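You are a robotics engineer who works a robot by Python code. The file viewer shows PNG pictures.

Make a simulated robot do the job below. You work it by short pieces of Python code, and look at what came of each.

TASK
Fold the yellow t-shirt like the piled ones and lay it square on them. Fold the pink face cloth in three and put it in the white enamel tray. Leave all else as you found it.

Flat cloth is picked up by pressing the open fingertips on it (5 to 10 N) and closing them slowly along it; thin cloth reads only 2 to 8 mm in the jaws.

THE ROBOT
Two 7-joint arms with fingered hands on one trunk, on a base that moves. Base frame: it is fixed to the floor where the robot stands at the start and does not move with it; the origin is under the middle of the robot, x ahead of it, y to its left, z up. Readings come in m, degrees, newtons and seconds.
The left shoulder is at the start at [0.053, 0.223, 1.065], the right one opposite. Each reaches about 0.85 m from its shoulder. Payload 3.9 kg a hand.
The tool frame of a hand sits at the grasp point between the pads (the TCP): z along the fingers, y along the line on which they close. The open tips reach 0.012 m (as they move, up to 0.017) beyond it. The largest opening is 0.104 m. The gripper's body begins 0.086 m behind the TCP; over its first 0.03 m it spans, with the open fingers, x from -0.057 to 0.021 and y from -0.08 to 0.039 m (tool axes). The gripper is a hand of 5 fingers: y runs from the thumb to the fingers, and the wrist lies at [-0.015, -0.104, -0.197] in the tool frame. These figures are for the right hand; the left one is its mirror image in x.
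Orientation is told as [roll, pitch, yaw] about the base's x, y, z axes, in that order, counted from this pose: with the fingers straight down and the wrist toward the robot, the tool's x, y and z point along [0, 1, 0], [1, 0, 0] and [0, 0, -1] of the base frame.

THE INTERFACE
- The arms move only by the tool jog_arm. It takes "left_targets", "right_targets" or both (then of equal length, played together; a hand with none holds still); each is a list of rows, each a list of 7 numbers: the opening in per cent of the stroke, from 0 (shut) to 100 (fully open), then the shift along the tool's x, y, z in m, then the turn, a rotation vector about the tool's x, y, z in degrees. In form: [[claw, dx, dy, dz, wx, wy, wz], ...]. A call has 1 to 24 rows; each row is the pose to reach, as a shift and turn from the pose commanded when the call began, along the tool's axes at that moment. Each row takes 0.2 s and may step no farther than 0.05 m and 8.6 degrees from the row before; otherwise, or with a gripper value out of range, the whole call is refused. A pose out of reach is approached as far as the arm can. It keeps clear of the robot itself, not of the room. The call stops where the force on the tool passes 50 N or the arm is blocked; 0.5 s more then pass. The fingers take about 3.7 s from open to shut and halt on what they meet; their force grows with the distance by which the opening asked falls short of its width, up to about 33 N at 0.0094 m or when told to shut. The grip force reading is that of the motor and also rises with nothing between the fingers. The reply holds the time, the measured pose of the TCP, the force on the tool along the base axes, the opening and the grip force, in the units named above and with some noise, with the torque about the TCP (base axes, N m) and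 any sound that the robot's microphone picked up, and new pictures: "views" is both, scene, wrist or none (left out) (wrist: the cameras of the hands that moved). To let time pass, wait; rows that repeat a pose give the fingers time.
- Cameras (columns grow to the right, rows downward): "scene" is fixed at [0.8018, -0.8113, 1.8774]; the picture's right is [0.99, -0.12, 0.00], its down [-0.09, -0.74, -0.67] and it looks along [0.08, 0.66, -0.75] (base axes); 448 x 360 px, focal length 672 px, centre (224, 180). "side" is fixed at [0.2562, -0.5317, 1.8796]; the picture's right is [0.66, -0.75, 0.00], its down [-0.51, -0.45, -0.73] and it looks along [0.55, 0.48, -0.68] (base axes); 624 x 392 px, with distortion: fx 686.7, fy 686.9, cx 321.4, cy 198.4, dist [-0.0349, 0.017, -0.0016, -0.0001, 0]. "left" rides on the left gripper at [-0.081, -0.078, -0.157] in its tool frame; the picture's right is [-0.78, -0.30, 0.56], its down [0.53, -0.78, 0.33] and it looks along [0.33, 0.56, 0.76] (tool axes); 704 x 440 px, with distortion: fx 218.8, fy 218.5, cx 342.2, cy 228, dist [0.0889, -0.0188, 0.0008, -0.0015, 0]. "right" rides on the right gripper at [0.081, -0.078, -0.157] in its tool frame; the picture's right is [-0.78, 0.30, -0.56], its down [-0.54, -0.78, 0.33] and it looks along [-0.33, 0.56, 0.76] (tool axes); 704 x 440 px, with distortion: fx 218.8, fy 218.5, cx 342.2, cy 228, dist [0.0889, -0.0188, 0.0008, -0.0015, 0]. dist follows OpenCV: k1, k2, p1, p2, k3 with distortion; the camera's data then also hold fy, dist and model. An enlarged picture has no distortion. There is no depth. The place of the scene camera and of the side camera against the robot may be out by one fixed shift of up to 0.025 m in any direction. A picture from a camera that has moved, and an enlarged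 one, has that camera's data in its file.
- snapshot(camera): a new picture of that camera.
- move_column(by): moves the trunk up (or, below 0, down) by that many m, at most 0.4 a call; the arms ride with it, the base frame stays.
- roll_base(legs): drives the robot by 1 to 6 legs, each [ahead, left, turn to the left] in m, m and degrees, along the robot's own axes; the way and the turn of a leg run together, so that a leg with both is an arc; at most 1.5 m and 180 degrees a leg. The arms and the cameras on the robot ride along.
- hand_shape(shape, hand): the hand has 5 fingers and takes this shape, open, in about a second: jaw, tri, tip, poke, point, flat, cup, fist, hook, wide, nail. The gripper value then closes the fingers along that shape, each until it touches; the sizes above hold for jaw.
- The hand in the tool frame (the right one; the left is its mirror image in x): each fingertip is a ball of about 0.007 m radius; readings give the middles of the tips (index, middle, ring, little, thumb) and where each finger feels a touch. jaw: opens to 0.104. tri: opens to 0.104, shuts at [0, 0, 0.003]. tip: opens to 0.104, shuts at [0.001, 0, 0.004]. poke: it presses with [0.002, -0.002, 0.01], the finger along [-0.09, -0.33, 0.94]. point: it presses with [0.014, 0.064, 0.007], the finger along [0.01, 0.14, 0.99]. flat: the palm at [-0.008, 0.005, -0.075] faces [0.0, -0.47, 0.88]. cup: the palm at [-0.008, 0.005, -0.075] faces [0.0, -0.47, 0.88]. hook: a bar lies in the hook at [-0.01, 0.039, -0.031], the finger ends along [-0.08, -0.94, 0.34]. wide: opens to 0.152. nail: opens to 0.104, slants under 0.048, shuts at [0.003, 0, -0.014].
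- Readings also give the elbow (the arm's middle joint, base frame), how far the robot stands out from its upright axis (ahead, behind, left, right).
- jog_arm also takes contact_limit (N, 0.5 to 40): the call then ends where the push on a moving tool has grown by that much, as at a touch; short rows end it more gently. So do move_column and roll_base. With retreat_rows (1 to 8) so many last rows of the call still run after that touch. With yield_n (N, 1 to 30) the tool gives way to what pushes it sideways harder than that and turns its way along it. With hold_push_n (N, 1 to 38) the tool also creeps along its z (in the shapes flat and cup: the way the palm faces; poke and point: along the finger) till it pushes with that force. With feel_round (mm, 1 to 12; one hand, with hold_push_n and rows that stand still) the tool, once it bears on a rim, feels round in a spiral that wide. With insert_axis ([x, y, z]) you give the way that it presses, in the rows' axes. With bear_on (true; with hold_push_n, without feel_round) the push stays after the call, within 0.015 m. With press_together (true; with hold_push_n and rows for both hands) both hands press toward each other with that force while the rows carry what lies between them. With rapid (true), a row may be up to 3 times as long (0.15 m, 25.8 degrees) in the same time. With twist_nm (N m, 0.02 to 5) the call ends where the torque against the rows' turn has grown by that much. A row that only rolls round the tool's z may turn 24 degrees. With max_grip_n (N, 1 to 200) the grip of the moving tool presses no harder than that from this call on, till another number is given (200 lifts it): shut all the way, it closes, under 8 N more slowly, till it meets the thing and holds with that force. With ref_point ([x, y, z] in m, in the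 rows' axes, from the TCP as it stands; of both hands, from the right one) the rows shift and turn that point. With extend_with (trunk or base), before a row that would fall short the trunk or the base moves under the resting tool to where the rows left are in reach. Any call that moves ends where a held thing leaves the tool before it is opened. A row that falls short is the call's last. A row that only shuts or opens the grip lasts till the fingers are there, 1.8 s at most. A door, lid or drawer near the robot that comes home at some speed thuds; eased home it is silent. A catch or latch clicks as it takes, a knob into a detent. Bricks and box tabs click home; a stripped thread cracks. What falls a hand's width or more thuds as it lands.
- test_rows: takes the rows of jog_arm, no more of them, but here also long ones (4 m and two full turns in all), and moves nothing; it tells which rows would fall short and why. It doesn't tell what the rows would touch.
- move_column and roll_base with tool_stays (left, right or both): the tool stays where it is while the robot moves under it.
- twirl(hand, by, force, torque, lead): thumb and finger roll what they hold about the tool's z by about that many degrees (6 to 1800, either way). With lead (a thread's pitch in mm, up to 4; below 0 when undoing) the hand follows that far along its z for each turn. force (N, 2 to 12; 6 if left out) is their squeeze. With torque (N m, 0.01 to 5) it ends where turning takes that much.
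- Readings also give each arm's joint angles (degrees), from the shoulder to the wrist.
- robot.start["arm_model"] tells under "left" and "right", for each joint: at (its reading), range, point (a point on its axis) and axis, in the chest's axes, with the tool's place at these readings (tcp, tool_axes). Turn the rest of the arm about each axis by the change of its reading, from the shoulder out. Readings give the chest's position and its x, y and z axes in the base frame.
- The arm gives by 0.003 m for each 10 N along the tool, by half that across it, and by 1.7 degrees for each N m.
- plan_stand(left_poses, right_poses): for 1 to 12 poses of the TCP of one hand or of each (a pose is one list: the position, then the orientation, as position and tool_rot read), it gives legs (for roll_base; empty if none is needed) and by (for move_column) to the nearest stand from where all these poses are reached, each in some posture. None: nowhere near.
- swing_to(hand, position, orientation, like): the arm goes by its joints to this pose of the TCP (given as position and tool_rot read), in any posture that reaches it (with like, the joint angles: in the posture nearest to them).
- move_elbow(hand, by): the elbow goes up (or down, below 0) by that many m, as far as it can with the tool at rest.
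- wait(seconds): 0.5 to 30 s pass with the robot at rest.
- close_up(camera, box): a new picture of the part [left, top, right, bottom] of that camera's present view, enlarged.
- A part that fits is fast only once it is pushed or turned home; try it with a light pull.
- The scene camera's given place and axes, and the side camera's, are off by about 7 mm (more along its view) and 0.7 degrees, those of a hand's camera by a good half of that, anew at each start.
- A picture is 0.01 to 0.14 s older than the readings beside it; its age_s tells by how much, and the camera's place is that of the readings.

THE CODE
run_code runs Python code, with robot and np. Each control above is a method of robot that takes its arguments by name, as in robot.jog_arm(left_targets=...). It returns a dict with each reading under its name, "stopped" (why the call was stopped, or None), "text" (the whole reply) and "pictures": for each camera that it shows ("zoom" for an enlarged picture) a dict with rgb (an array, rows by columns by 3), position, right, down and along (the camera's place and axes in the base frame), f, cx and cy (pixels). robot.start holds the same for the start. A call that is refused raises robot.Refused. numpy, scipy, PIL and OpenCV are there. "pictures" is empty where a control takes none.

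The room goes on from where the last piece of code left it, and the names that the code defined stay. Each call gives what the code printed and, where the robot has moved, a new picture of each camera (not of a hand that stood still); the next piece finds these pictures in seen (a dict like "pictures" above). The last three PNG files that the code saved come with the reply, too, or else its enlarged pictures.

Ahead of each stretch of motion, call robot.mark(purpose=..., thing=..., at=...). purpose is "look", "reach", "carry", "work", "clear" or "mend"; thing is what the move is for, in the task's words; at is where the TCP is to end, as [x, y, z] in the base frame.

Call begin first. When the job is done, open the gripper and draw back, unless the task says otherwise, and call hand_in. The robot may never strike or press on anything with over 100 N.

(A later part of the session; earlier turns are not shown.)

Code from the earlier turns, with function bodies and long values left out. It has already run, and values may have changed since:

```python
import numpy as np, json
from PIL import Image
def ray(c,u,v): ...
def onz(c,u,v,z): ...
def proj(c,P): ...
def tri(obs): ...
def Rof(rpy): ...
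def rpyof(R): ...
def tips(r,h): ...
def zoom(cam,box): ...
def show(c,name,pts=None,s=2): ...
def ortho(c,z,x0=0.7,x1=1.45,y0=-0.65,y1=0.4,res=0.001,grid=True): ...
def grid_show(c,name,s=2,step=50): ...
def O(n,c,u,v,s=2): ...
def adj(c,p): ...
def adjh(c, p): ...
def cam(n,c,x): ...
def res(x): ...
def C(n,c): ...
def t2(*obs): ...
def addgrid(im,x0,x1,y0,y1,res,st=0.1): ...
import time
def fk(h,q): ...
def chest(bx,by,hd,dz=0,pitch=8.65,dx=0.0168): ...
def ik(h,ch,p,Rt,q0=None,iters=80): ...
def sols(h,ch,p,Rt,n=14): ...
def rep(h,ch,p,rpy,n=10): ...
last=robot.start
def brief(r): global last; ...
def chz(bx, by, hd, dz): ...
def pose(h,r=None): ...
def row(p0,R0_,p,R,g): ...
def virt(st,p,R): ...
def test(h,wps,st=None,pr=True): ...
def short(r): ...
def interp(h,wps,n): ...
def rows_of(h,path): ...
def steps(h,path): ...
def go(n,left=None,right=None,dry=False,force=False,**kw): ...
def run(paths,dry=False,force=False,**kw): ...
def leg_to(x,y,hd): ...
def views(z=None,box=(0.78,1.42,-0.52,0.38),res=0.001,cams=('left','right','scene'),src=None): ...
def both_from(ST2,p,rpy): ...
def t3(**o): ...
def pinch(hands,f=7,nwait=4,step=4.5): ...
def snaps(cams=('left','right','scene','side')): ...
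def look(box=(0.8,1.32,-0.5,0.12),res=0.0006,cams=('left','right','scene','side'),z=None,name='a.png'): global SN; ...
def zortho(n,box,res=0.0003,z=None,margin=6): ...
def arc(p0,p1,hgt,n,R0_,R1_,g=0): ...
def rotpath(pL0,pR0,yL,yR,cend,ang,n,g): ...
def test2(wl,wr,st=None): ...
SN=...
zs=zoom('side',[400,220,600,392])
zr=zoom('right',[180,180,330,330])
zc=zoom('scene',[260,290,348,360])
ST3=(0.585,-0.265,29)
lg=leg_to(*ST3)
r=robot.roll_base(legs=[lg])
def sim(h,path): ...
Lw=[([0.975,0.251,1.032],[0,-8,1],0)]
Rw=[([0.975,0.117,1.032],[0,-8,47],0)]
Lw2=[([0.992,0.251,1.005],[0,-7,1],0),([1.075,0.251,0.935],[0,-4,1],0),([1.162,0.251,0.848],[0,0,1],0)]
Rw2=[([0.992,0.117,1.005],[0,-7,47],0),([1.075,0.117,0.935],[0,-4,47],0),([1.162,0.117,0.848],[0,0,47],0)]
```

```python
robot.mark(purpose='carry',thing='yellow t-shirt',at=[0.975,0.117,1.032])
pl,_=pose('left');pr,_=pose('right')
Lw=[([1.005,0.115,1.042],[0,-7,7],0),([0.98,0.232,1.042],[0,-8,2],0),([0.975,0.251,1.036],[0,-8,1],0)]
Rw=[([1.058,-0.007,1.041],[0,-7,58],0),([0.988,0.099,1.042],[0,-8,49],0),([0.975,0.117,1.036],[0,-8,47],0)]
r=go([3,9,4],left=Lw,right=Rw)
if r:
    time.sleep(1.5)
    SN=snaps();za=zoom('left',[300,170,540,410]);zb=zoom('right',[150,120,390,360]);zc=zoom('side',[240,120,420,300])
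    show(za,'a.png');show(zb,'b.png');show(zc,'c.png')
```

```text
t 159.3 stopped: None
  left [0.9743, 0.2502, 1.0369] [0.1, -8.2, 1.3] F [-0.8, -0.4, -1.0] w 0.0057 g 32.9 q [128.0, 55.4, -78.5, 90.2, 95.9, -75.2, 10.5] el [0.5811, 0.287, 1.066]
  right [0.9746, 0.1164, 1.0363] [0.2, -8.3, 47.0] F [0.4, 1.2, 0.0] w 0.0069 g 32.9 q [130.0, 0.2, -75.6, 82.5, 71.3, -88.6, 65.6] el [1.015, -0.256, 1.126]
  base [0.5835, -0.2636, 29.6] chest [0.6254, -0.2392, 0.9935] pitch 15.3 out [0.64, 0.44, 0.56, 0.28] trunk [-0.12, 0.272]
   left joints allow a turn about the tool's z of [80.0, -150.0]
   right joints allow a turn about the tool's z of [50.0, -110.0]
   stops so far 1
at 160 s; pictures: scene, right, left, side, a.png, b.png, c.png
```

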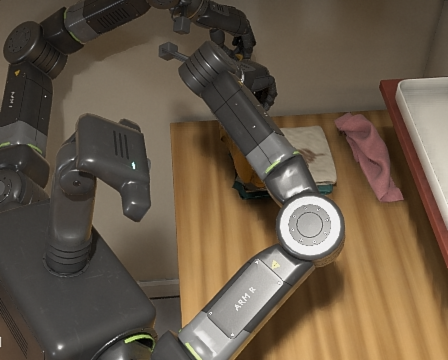

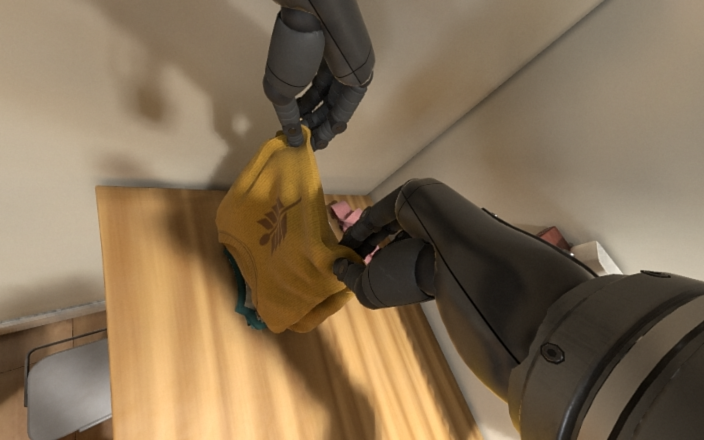

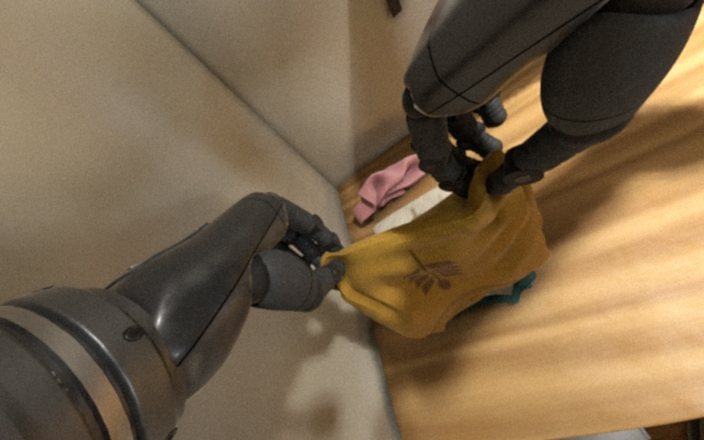

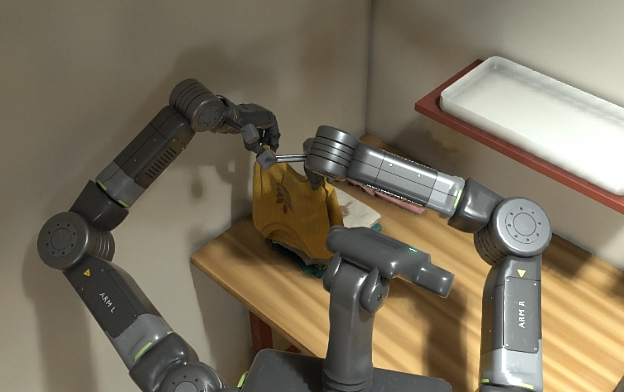

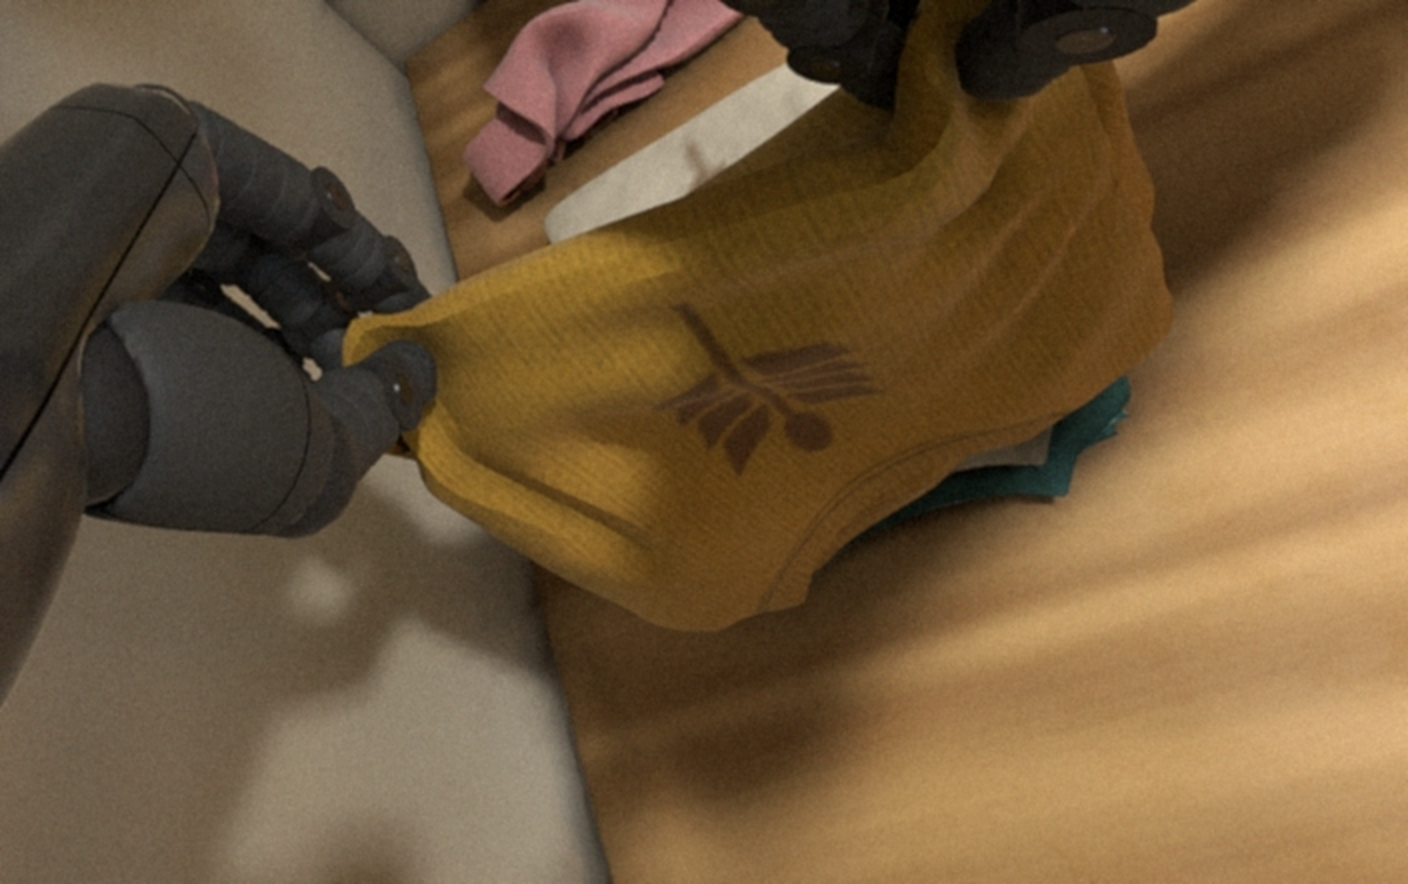

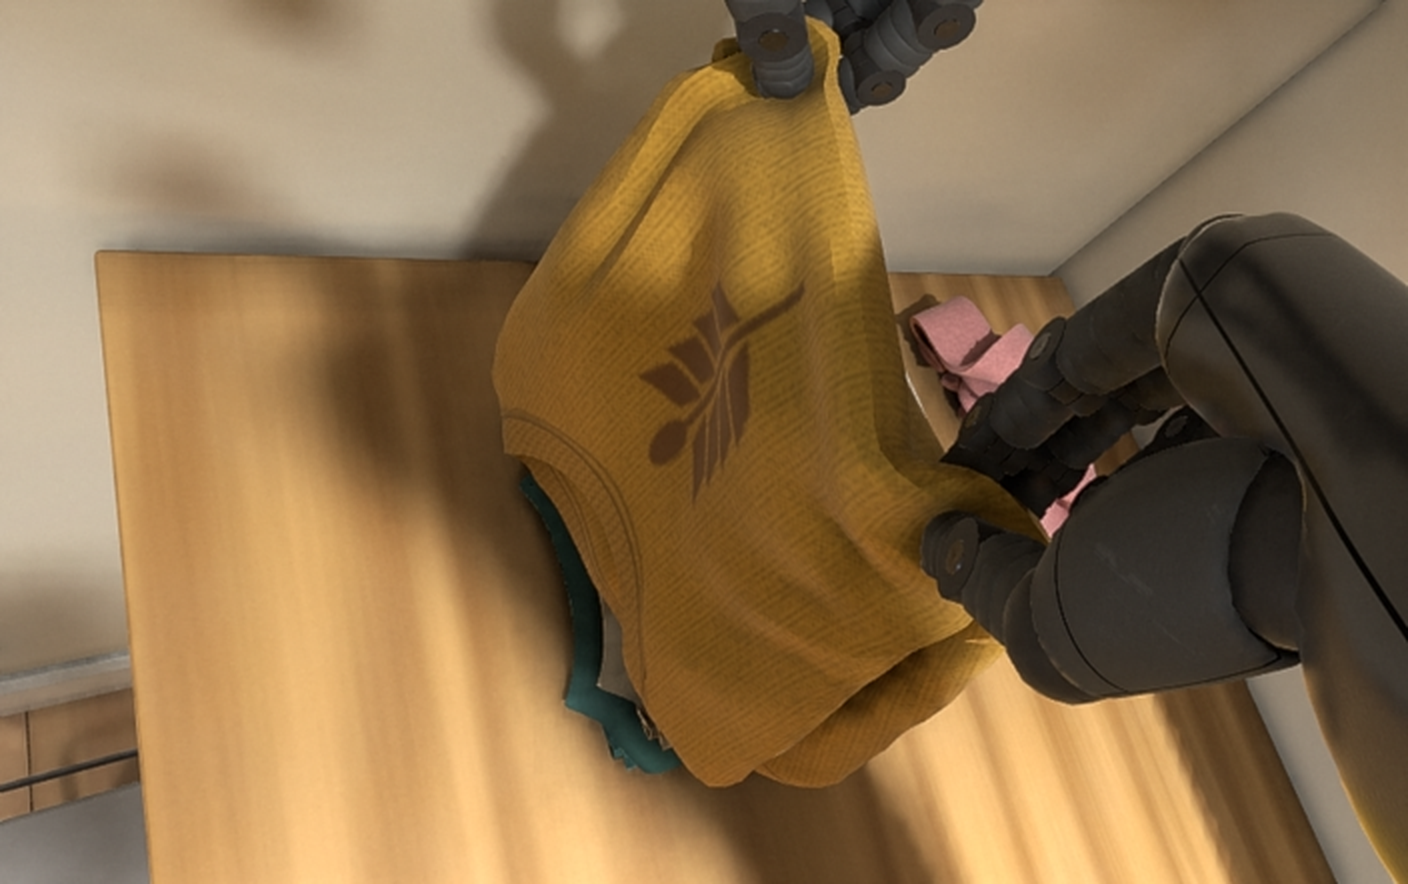

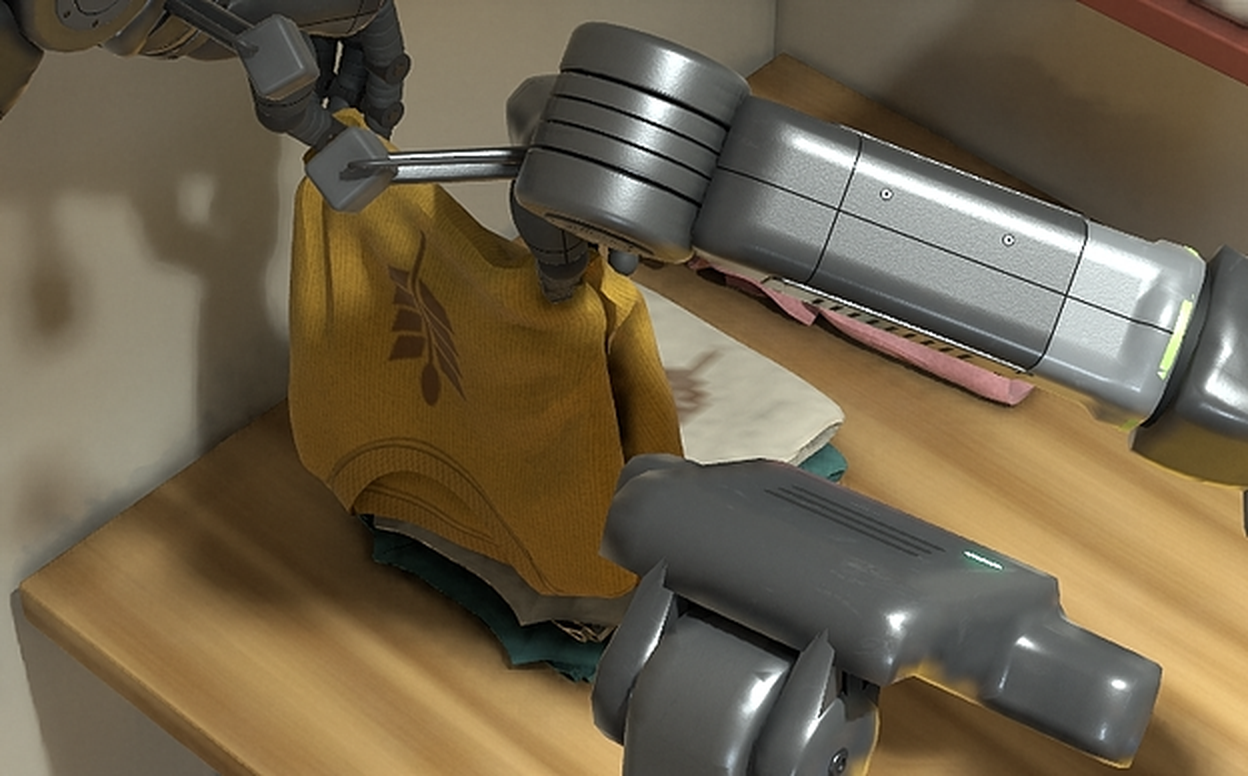

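```python
print('collar tip L',t2(('left',za,804,602,2),('right',zb,505,453,2),('side',zc,351,514,2)))
print('neck R',t2(('right',zb,638,705,2),('side',zc,545,595,2)))
print('shoulder R',t2(('left',za,1170,330,2),('right',zb,722,787,2)))
print('shoulder L',t2(('left',za,700,630,2),('right',zb,494,375,2),('side',zc,300,462,2)))
print('bud',t2(('left',za,809,433,2),('right',zb,668,442,2),('side',zc,431,384,2)))
print('pile tip R',t2(('left',za,1046,463,2),('right',zb,597,686,2),('side',zc,524,626,2)))
print('teal tip R',t2(('left',za,1068,494,2),('right',zb,566,704,2),('side',zc,511,665,2)))
```

```text
collar tip L (array([0.9433, 0.2282, 0.8381]), [0.001, 0.0019, 0.0011])
neck R (array([0.9622, 0.1173, 0.8443]), [0.0008, 0.0008])
shoulder R (array([0.9836, 0.0791, 0.8347]), [0.0034, 0.0034])
shoulder L (array([0.9446, 0.2625, 0.8484]), [0.0032, 0.0048, 0.0018])
bud (array([0.9623, 0.1871, 0.9369]), [0.001, 0.0022, 0.002])
pile tip R (array([0.9629, 0.1331, 0.8089]), [0.0012, 0.0024, 0.0017])
teal tip R (array([0.9546, 0.1324, 0.7892]), [0.0015, 0.0016, 0.0004])
at 160 s; pictures: none, as the robot has not moved
```

```python
robot.mark(purpose='carry',thing='yellow t-shirt',at=[1.162,0.118,0.852])
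Lw=[([0.992,0.259,1.02],[0,-8,2],0),([1.012,0.259,0.998],[0,-7,2],0),([1.087,0.256,0.932],[0,-4,2],0),([1.160,0.252,0.853],[0,0,2],0)]
Rw=[([0.978,0.126,1.02],[0,-8,45],0),([0.998,0.126,0.998],[0,-7,44],0),([1.08,0.122,0.932],[0,-4,44],0),([1.160,0.118,0.853],[0,0,44],0)]
r=go([4,3,8,9],left=Lw,right=Rw)
if r:
    look(box=(0.9,1.26,0.02,0.36),res=0.0005,z=0.835);show(zoom('side',[240,150,420,300]),'c.png')
```

```text
t 164.8 stopped: None
  left [1.1593, 0.2508, 0.8529] [-0.1, -0.1, 1.7] F [-0.4, -1.5, 0.1] w 0.0057 g 33.2 q [109.6, 24.9, -85.5, 51.3, 90.1, -60.4, -1.4] el [0.752, 0.225, 1.013]
  right [1.16, 0.116, 0.8527] [-0.3, 0.0, 44.1] F [-0.6, 2.3, 0.4] w 0.0063 g 32.9 q [110.1, 5.7, -85.8, 63.0, 66.2, -69.8, 46.1] el [1.056, -0.268, 1.018]
  base [0.5835, -0.2636, 29.6] chest [0.6257, -0.2401, 0.9964] pitch 15.1 out [0.81, 0.44, 0.41, 0.3] trunk [-0.12, 0.272]
   left joints allow a turn about the tool's z of [20.0, -90.0]
   right joints allow a turn about the tool's z of [60.0, -60.0]
   stops so far 1
at 165 s; pictures: scene, right, left, side, a.png, c.png
```

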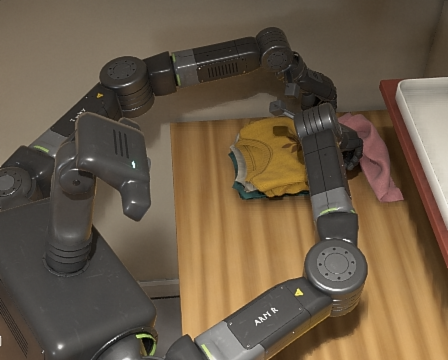

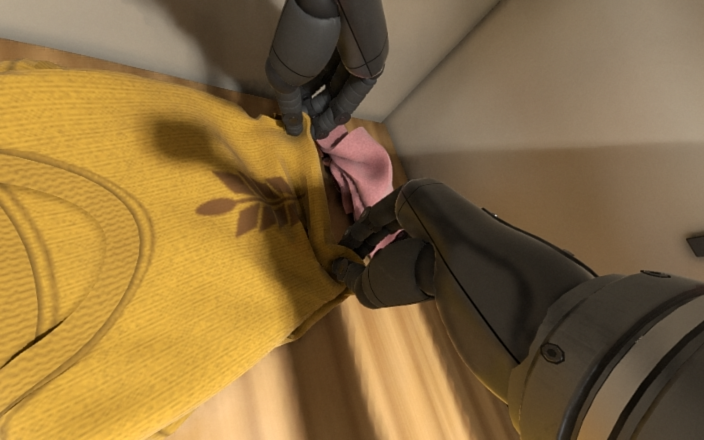

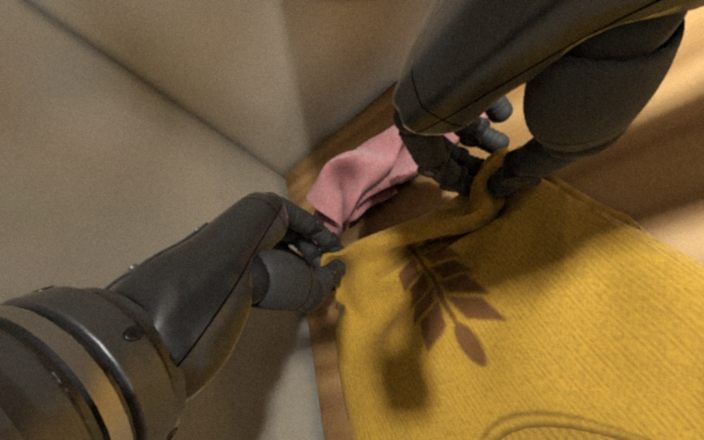

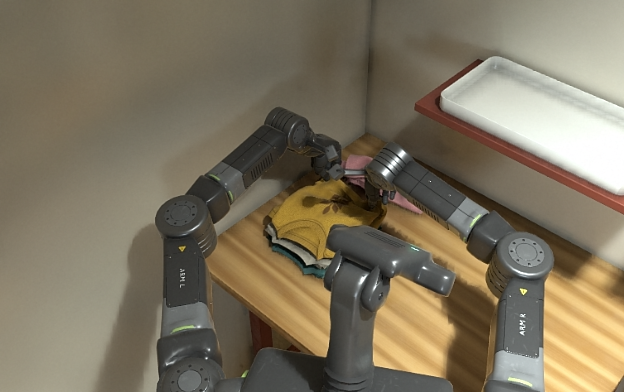

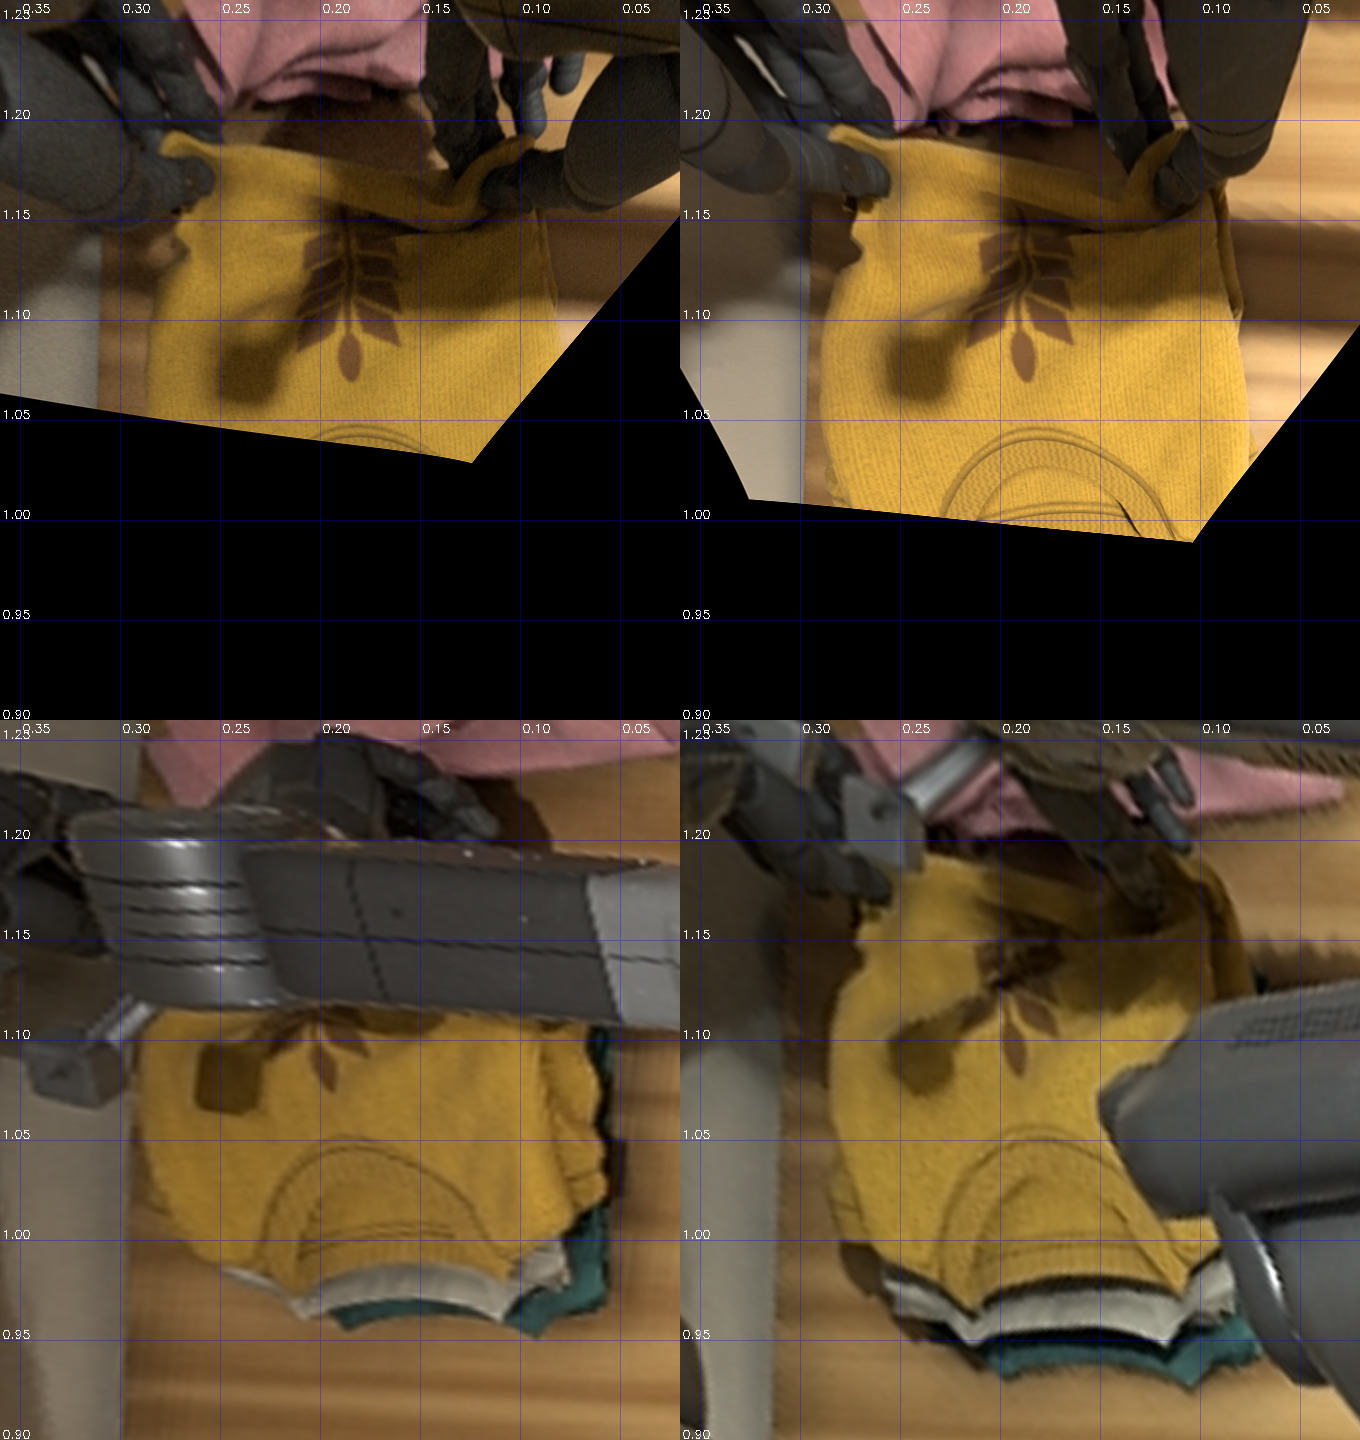

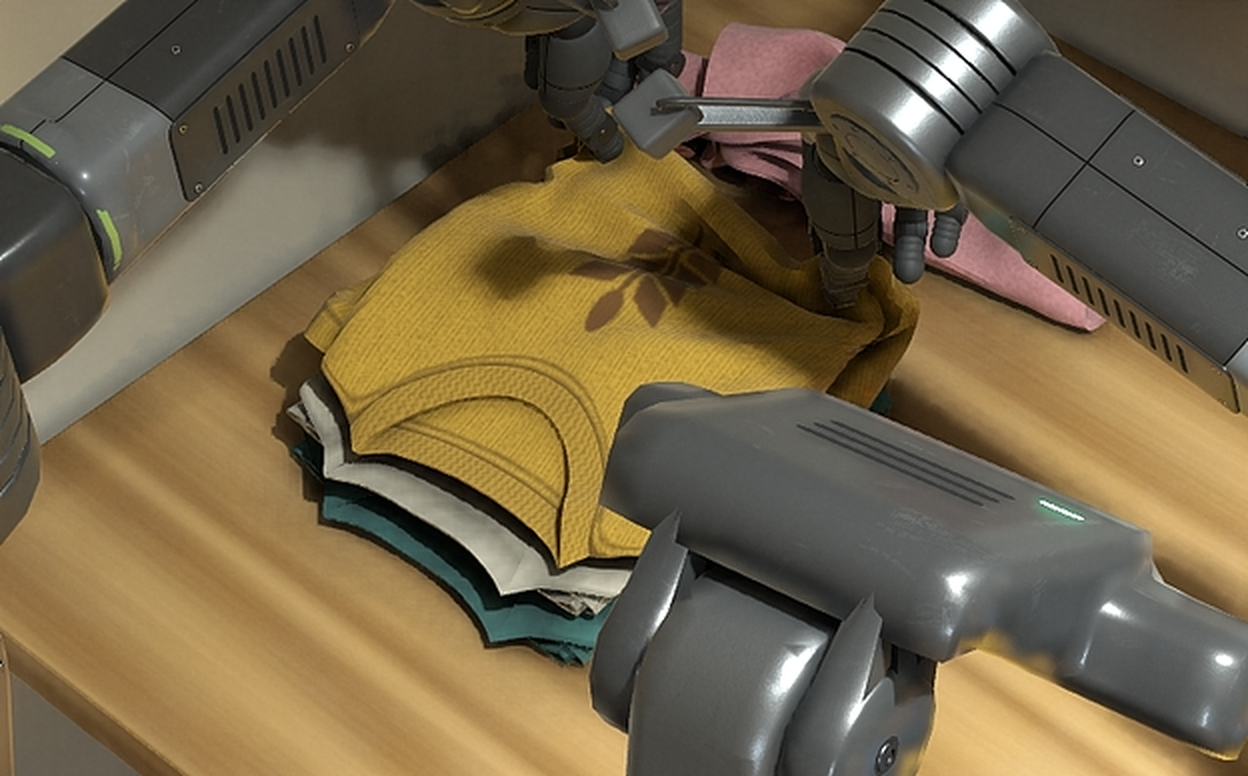

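```python
brief(last)
SN=snaps()
za=zoom('scene',[222,105,342,205]);zb=zoom('side',[250,165,410,285])
show(za,'a.png');show(zb,'b.png');show(SN['right'],'c.png')
```

```text
t 164.8 stopped: None
  left [1.1593, 0.2508, 0.8529] [-0.1, -0.1, 1.7] F [-0.4, -1.5, 0.1] w 0.0057 g 33.2 q [109.6, 24.9, -85.5, 51.3, 90.1, -60.4, -1.4] el [0.752, 0.225, 1.013]
  right [1.16, 0.116, 0.8527] [-0.3, 0.0, 44.1] F [-0.6, 2.3, 0.4] w 0.0063 g 32.9 q [110.1, 5.7, -85.8, 63.0, 66.2, -69.8, 46.1] el [1.056, -0.268, 1.018]
  base [0.5835, -0.2636, 29.6] chest [0.6257, -0.2401, 0.9964] pitch 15.1 out [0.81, 0.44, 0.41, 0.3] trunk [-0.12, 0.272]
   left joints allow a turn about the tool's z of [20.0, -90.0]
   right joints allow a turn about the tool's z of [60.0, -60.0]
   stops so far 1
at 165 s; pictures: a.png, b.png, c.png
```

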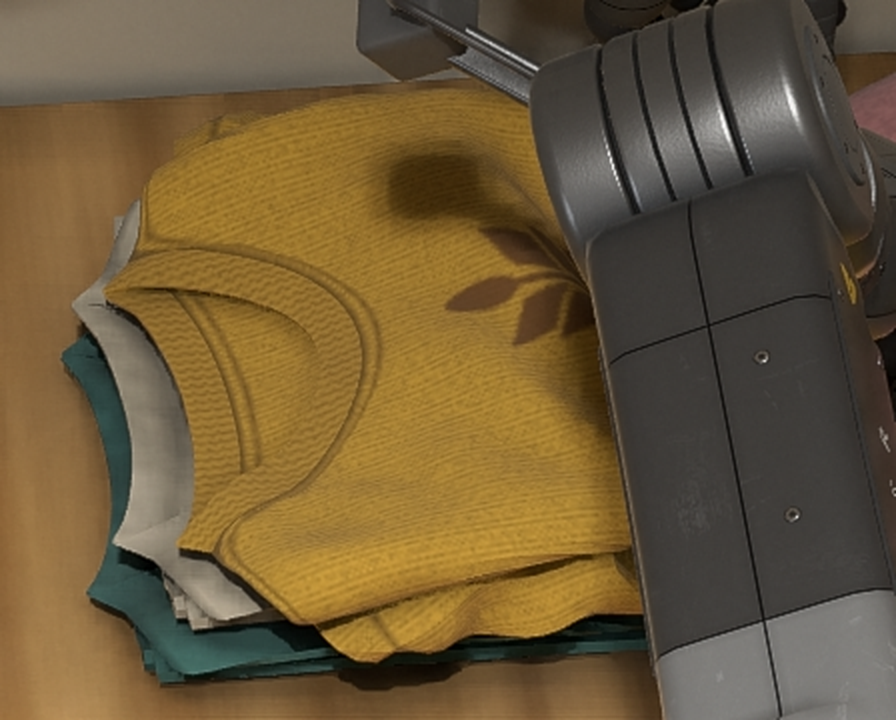

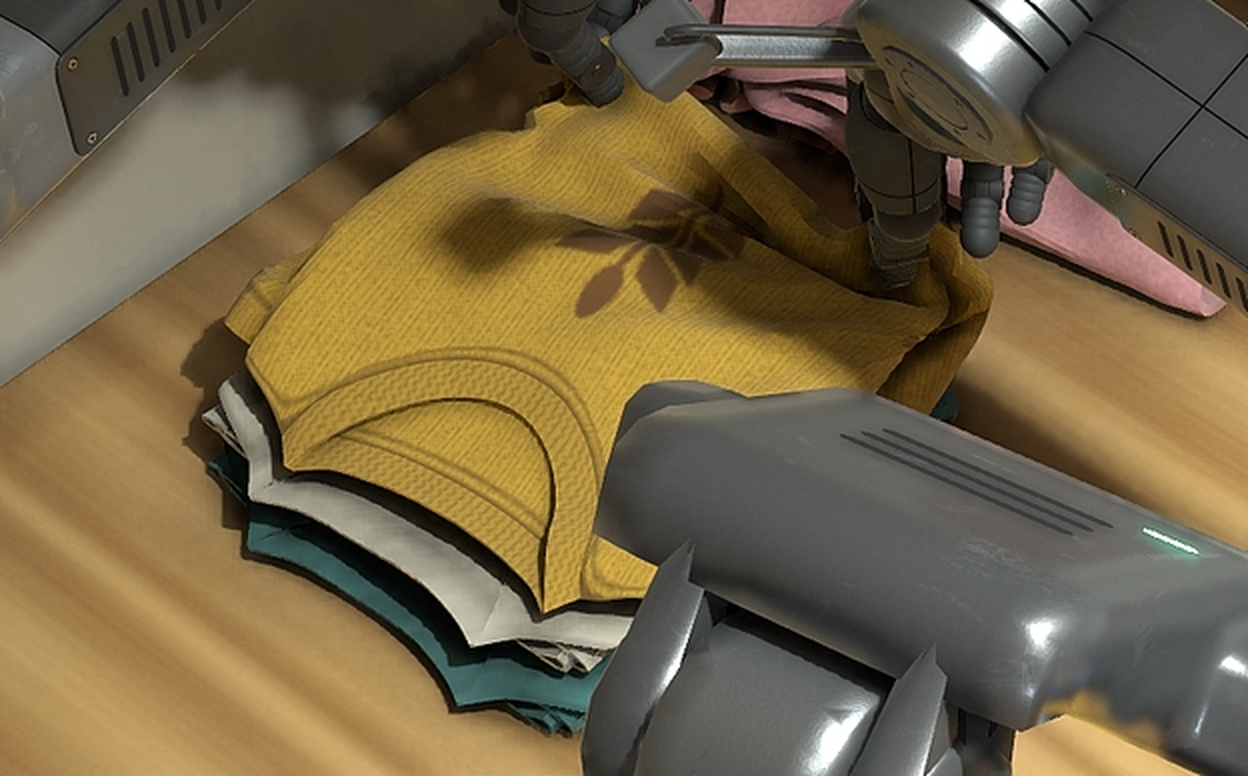

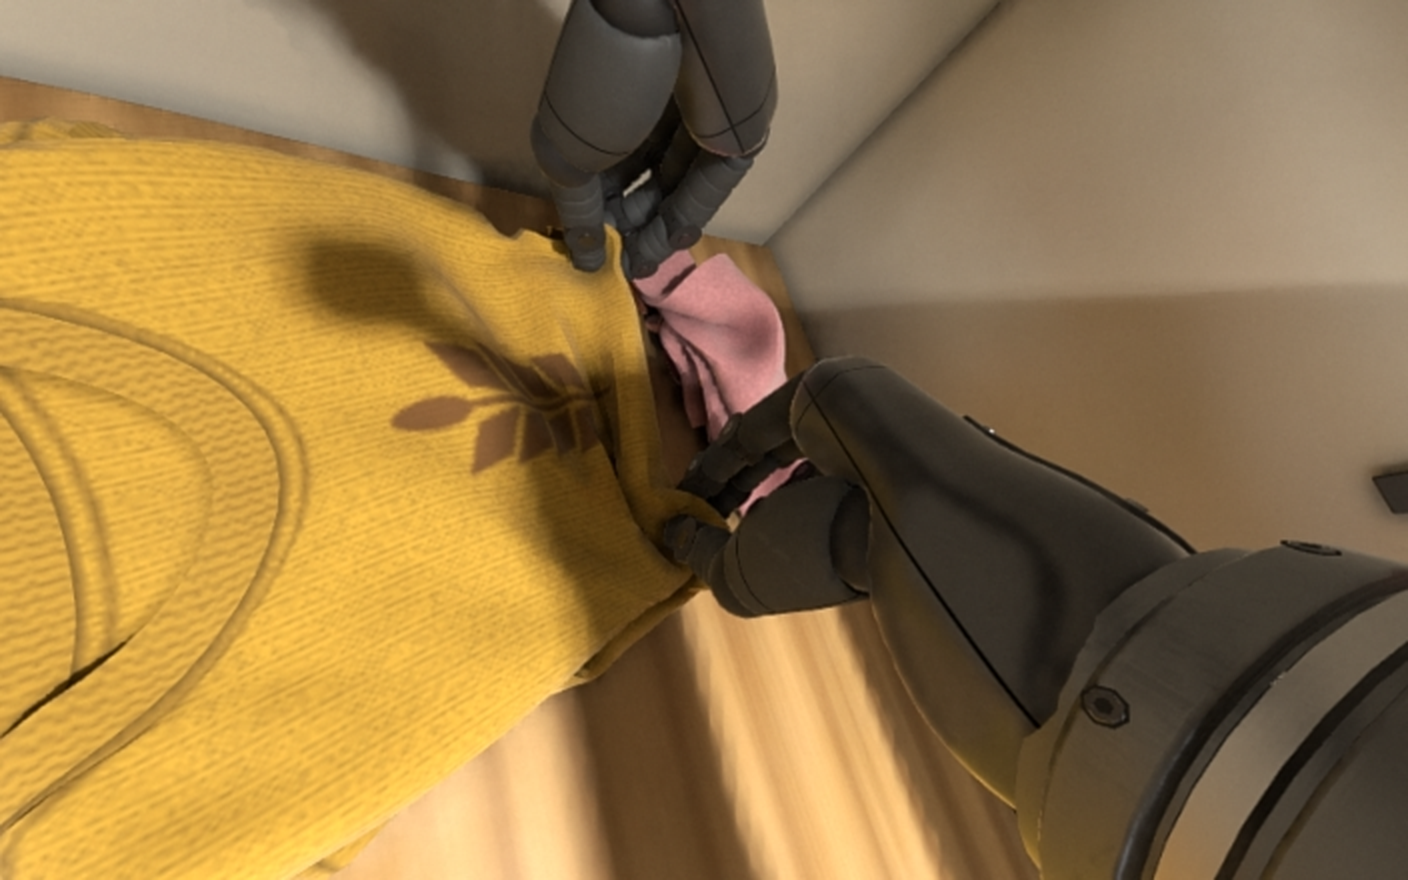

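```python
brief(last)
look(box=(0.9,1.42,-0.05,0.38),res=0.001,z=0.82)
```

```text
t 164.8 stopped: None
  left [1.1593, 0.2508, 0.8529] [-0.1, -0.1, 1.7] F [-0.4, -1.5, 0.1] w 0.0057 g 33.2 q [109.6, 24.9, -85.5, 51.3, 90.1, -60.4, -1.4] el [0.752, 0.225, 1.013]
  right [1.16, 0.116, 0.8527] [-0.3, 0.0, 44.1] F [-0.6, 2.3, 0.4] w 0.0063 g 32.9 q [110.1, 5.7, -85.8, 63.0, 66.2, -69.8, 46.1] el [1.056, -0.268, 1.018]
  base [0.5835, -0.2636, 29.6] chest [0.6257, -0.2401, 0.9964] pitch 15.1 out [0.81, 0.44, 0.41, 0.3] trunk [-0.12, 0.272]
   left joints allow a turn about the tool's z of [20.0, -90.0]
   right joints allow a turn about the tool's z of [60.0, -60.0]
   stops so far 1
at 165 s; pictures: a.png
```

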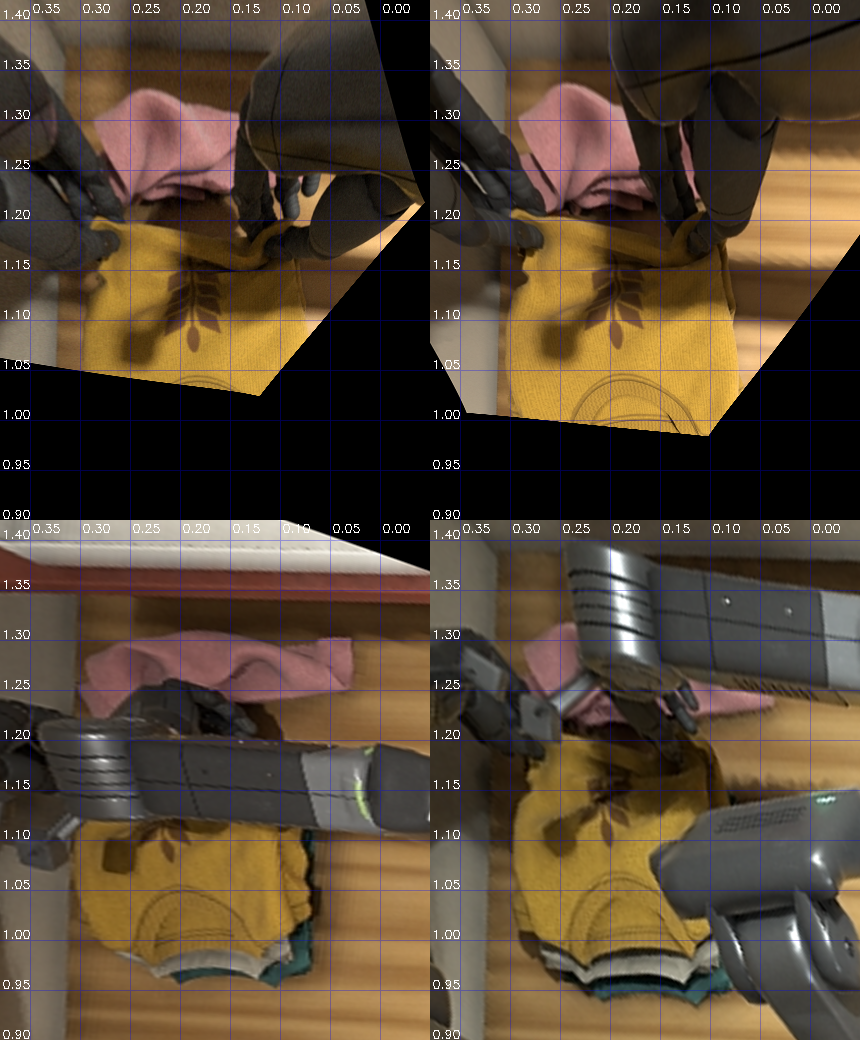

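```python
SN=snaps()
im=np.vstack([SN['left']['rgb'],SN['right']['rgb']])
Image.fromarray(im).resize((1056,1320),Image.LANCZOS).save('a.png')
im=np.hstack([np.pad(SN['scene']['rgb'],((0,32),(0,0),(0,0))),SN['side']['rgb']])
Image.fromarray(im).resize((im.shape[1]*3//2,im.shape[0]*3//2),Image.LANCZOS).save('b.png')
print(tips(last,'left'));print(tips(last,'right'))
```

```text
[[1.17579324 0.2448764  0.84703964]
 [1.16935266 0.2627993  0.85049774]
 [1.16401275 0.27745028 0.85216335]
 [1.16629441 0.29424645 0.86423905]
 [1.1617535  0.24897373 0.8539075 ]]
[[1.16769932 0.12802868 0.84888277]
 [1.17694482 0.11776959 0.84865503]
 [1.18479607 0.10075856 0.85254766]
 [1.1956566  0.09271268 0.86481765]
 [1.15680956 0.11555618 0.85299005]]
at 165 s; pictures: a.png, b.png
```

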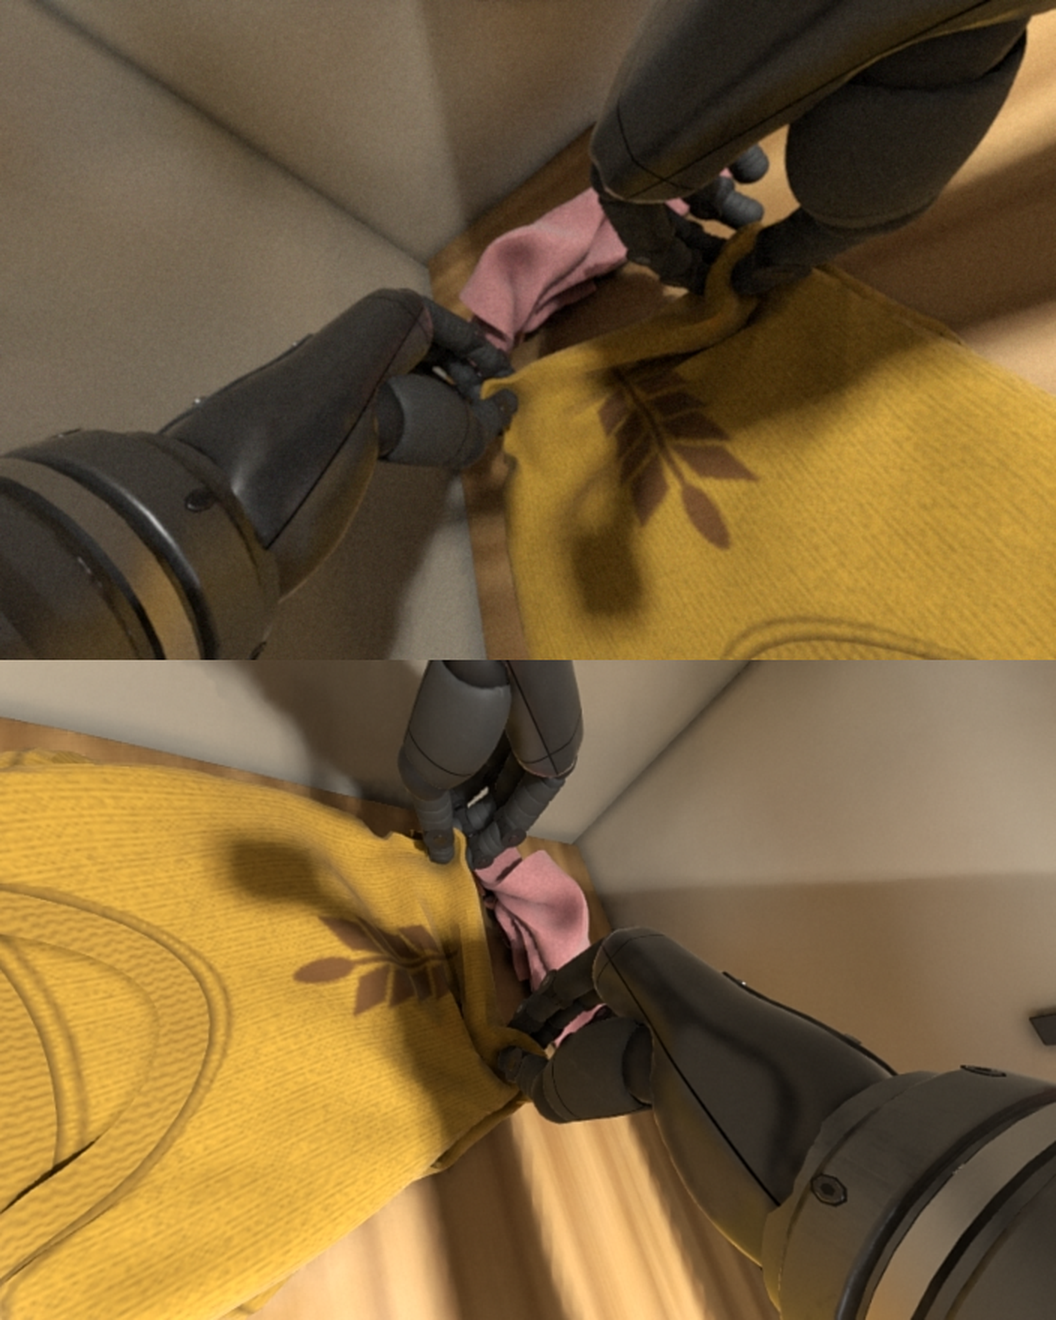

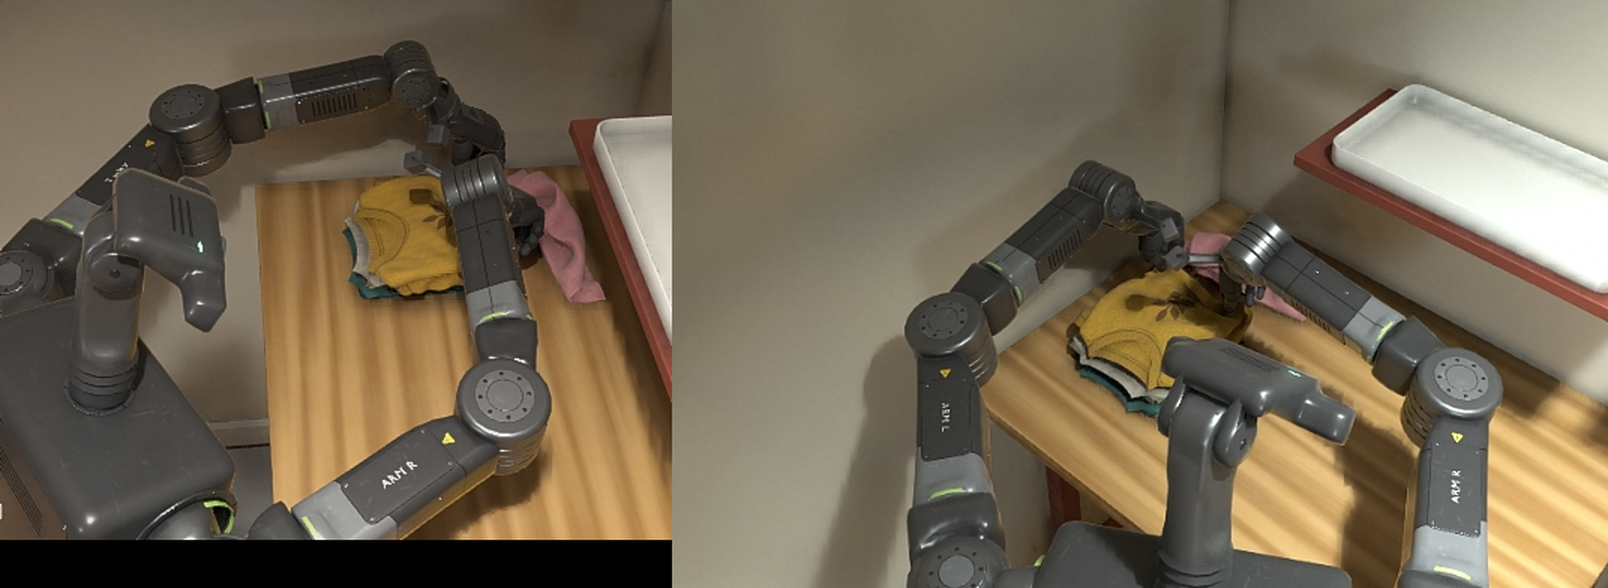

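```python
robot.mark(purpose='clear',thing='yellow t-shirt',at=[1.14,0.235,0.915])
L=[([1.170,0.251,0.853],[0,0,2],25),([1.186,0.250,0.862],[0,0,2],28),([1.178,0.246,0.895],[0,0,2],30),([1.14,0.235,0.915],[0,0,2],30)]
R=[([1.170,0.119,0.853],[0,0,42],25),([1.186,0.119,0.862],[0,0,38],28),([1.176,0.105,0.895],[0,0,35],30),([1.14,0.06,0.915],[0,0,30],30)]
for h,w in (('left',L),('right',R)):
    s=sim(h,interp(h,w,[6,3,3,3]))
    print(h,[ (round(x[0],4) if np.isscalar(x[0]) else np.round(x[0],3), np.round(x[2][3],2),np.round(x[2][5],2)) for x in s[2::3]])
r=go([6,3,3,3],left=L,right=R)
look(box=(0.9,1.42,-0.05,0.38),res=0.001,z=0.83)
```

```text
left [(np.float64(0.0), array([0.76, 0.22, 1.01]), array([1.06, 0.26, 1.05])), (np.float64(0.0001), array([0.77, 0.21, 1.01]), array([1.06, 0.26, 1.05])), (np.float64(0.0), array([0.79, 0.19, 1.02]), array([1.08, 0.26, 1.06])), (np.float64(0.0002), array([0.78, 0.2 , 1.03]), array([1.07, 0.26, 1.09])), (np.float64(0.0), array([0.74, 0.23, 1.04]), array([1.03, 0.25, 1.11]))]
right [(np.float64(0.0), array([ 1.06, -0.26,  1.02]), array([1.1 , 0.04, 1.05])), (np.float64(0.0), array([ 1.05, -0.26,  1.02]), array([1.1 , 0.04, 1.05])), (np.float64(0.0001), array([ 1.05, -0.25,  1.02]), array([1.11, 0.04, 1.06])), (np.float64(0.0), array([ 1.05, -0.26,  1.04]), array([1.1 , 0.03, 1.09])), (np.float64(0.0), array([ 1.07, -0.3 ,  1.06]), array([ 1.06, -0.01,  1.11]))]
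t 169.0 stopped: None
  left [1.1401, 0.2349, 0.9141] [-0.1, 0.4, 1.7] F [-0.4, -0.1, -0.5] w 0.0313 g 0.1 q [116.3, 27.2, -85.7, 57.2, 91.3, -66.6, 3.2] el [0.739, 0.231, 1.045]
  right [1.1398, 0.0608, 0.9153] [0.0, 0.0, 29.8] F [0.2, 0.2, 0.0] w 0.0294 g 0.0 q [117.8, 12.0, -84.7, 77.2, 66.7, -84.5, 64.9] el [1.0661, -0.304, 1.058]
  base [0.5835, -0.2636, 29.6] chest [0.6266, -0.2398, 0.9942] pitch 15.3 out [0.8, 0.44, 0.42, 0.34] trunk [-0.12, 0.272]
   left joints allow a turn about the tool's z of [30.0, -90.0]
   right joints allow a turn about the tool's z of [70.0, -100.0]
   stops so far 1
at 169 s; pictures: scene, right, left, side, a.png
```

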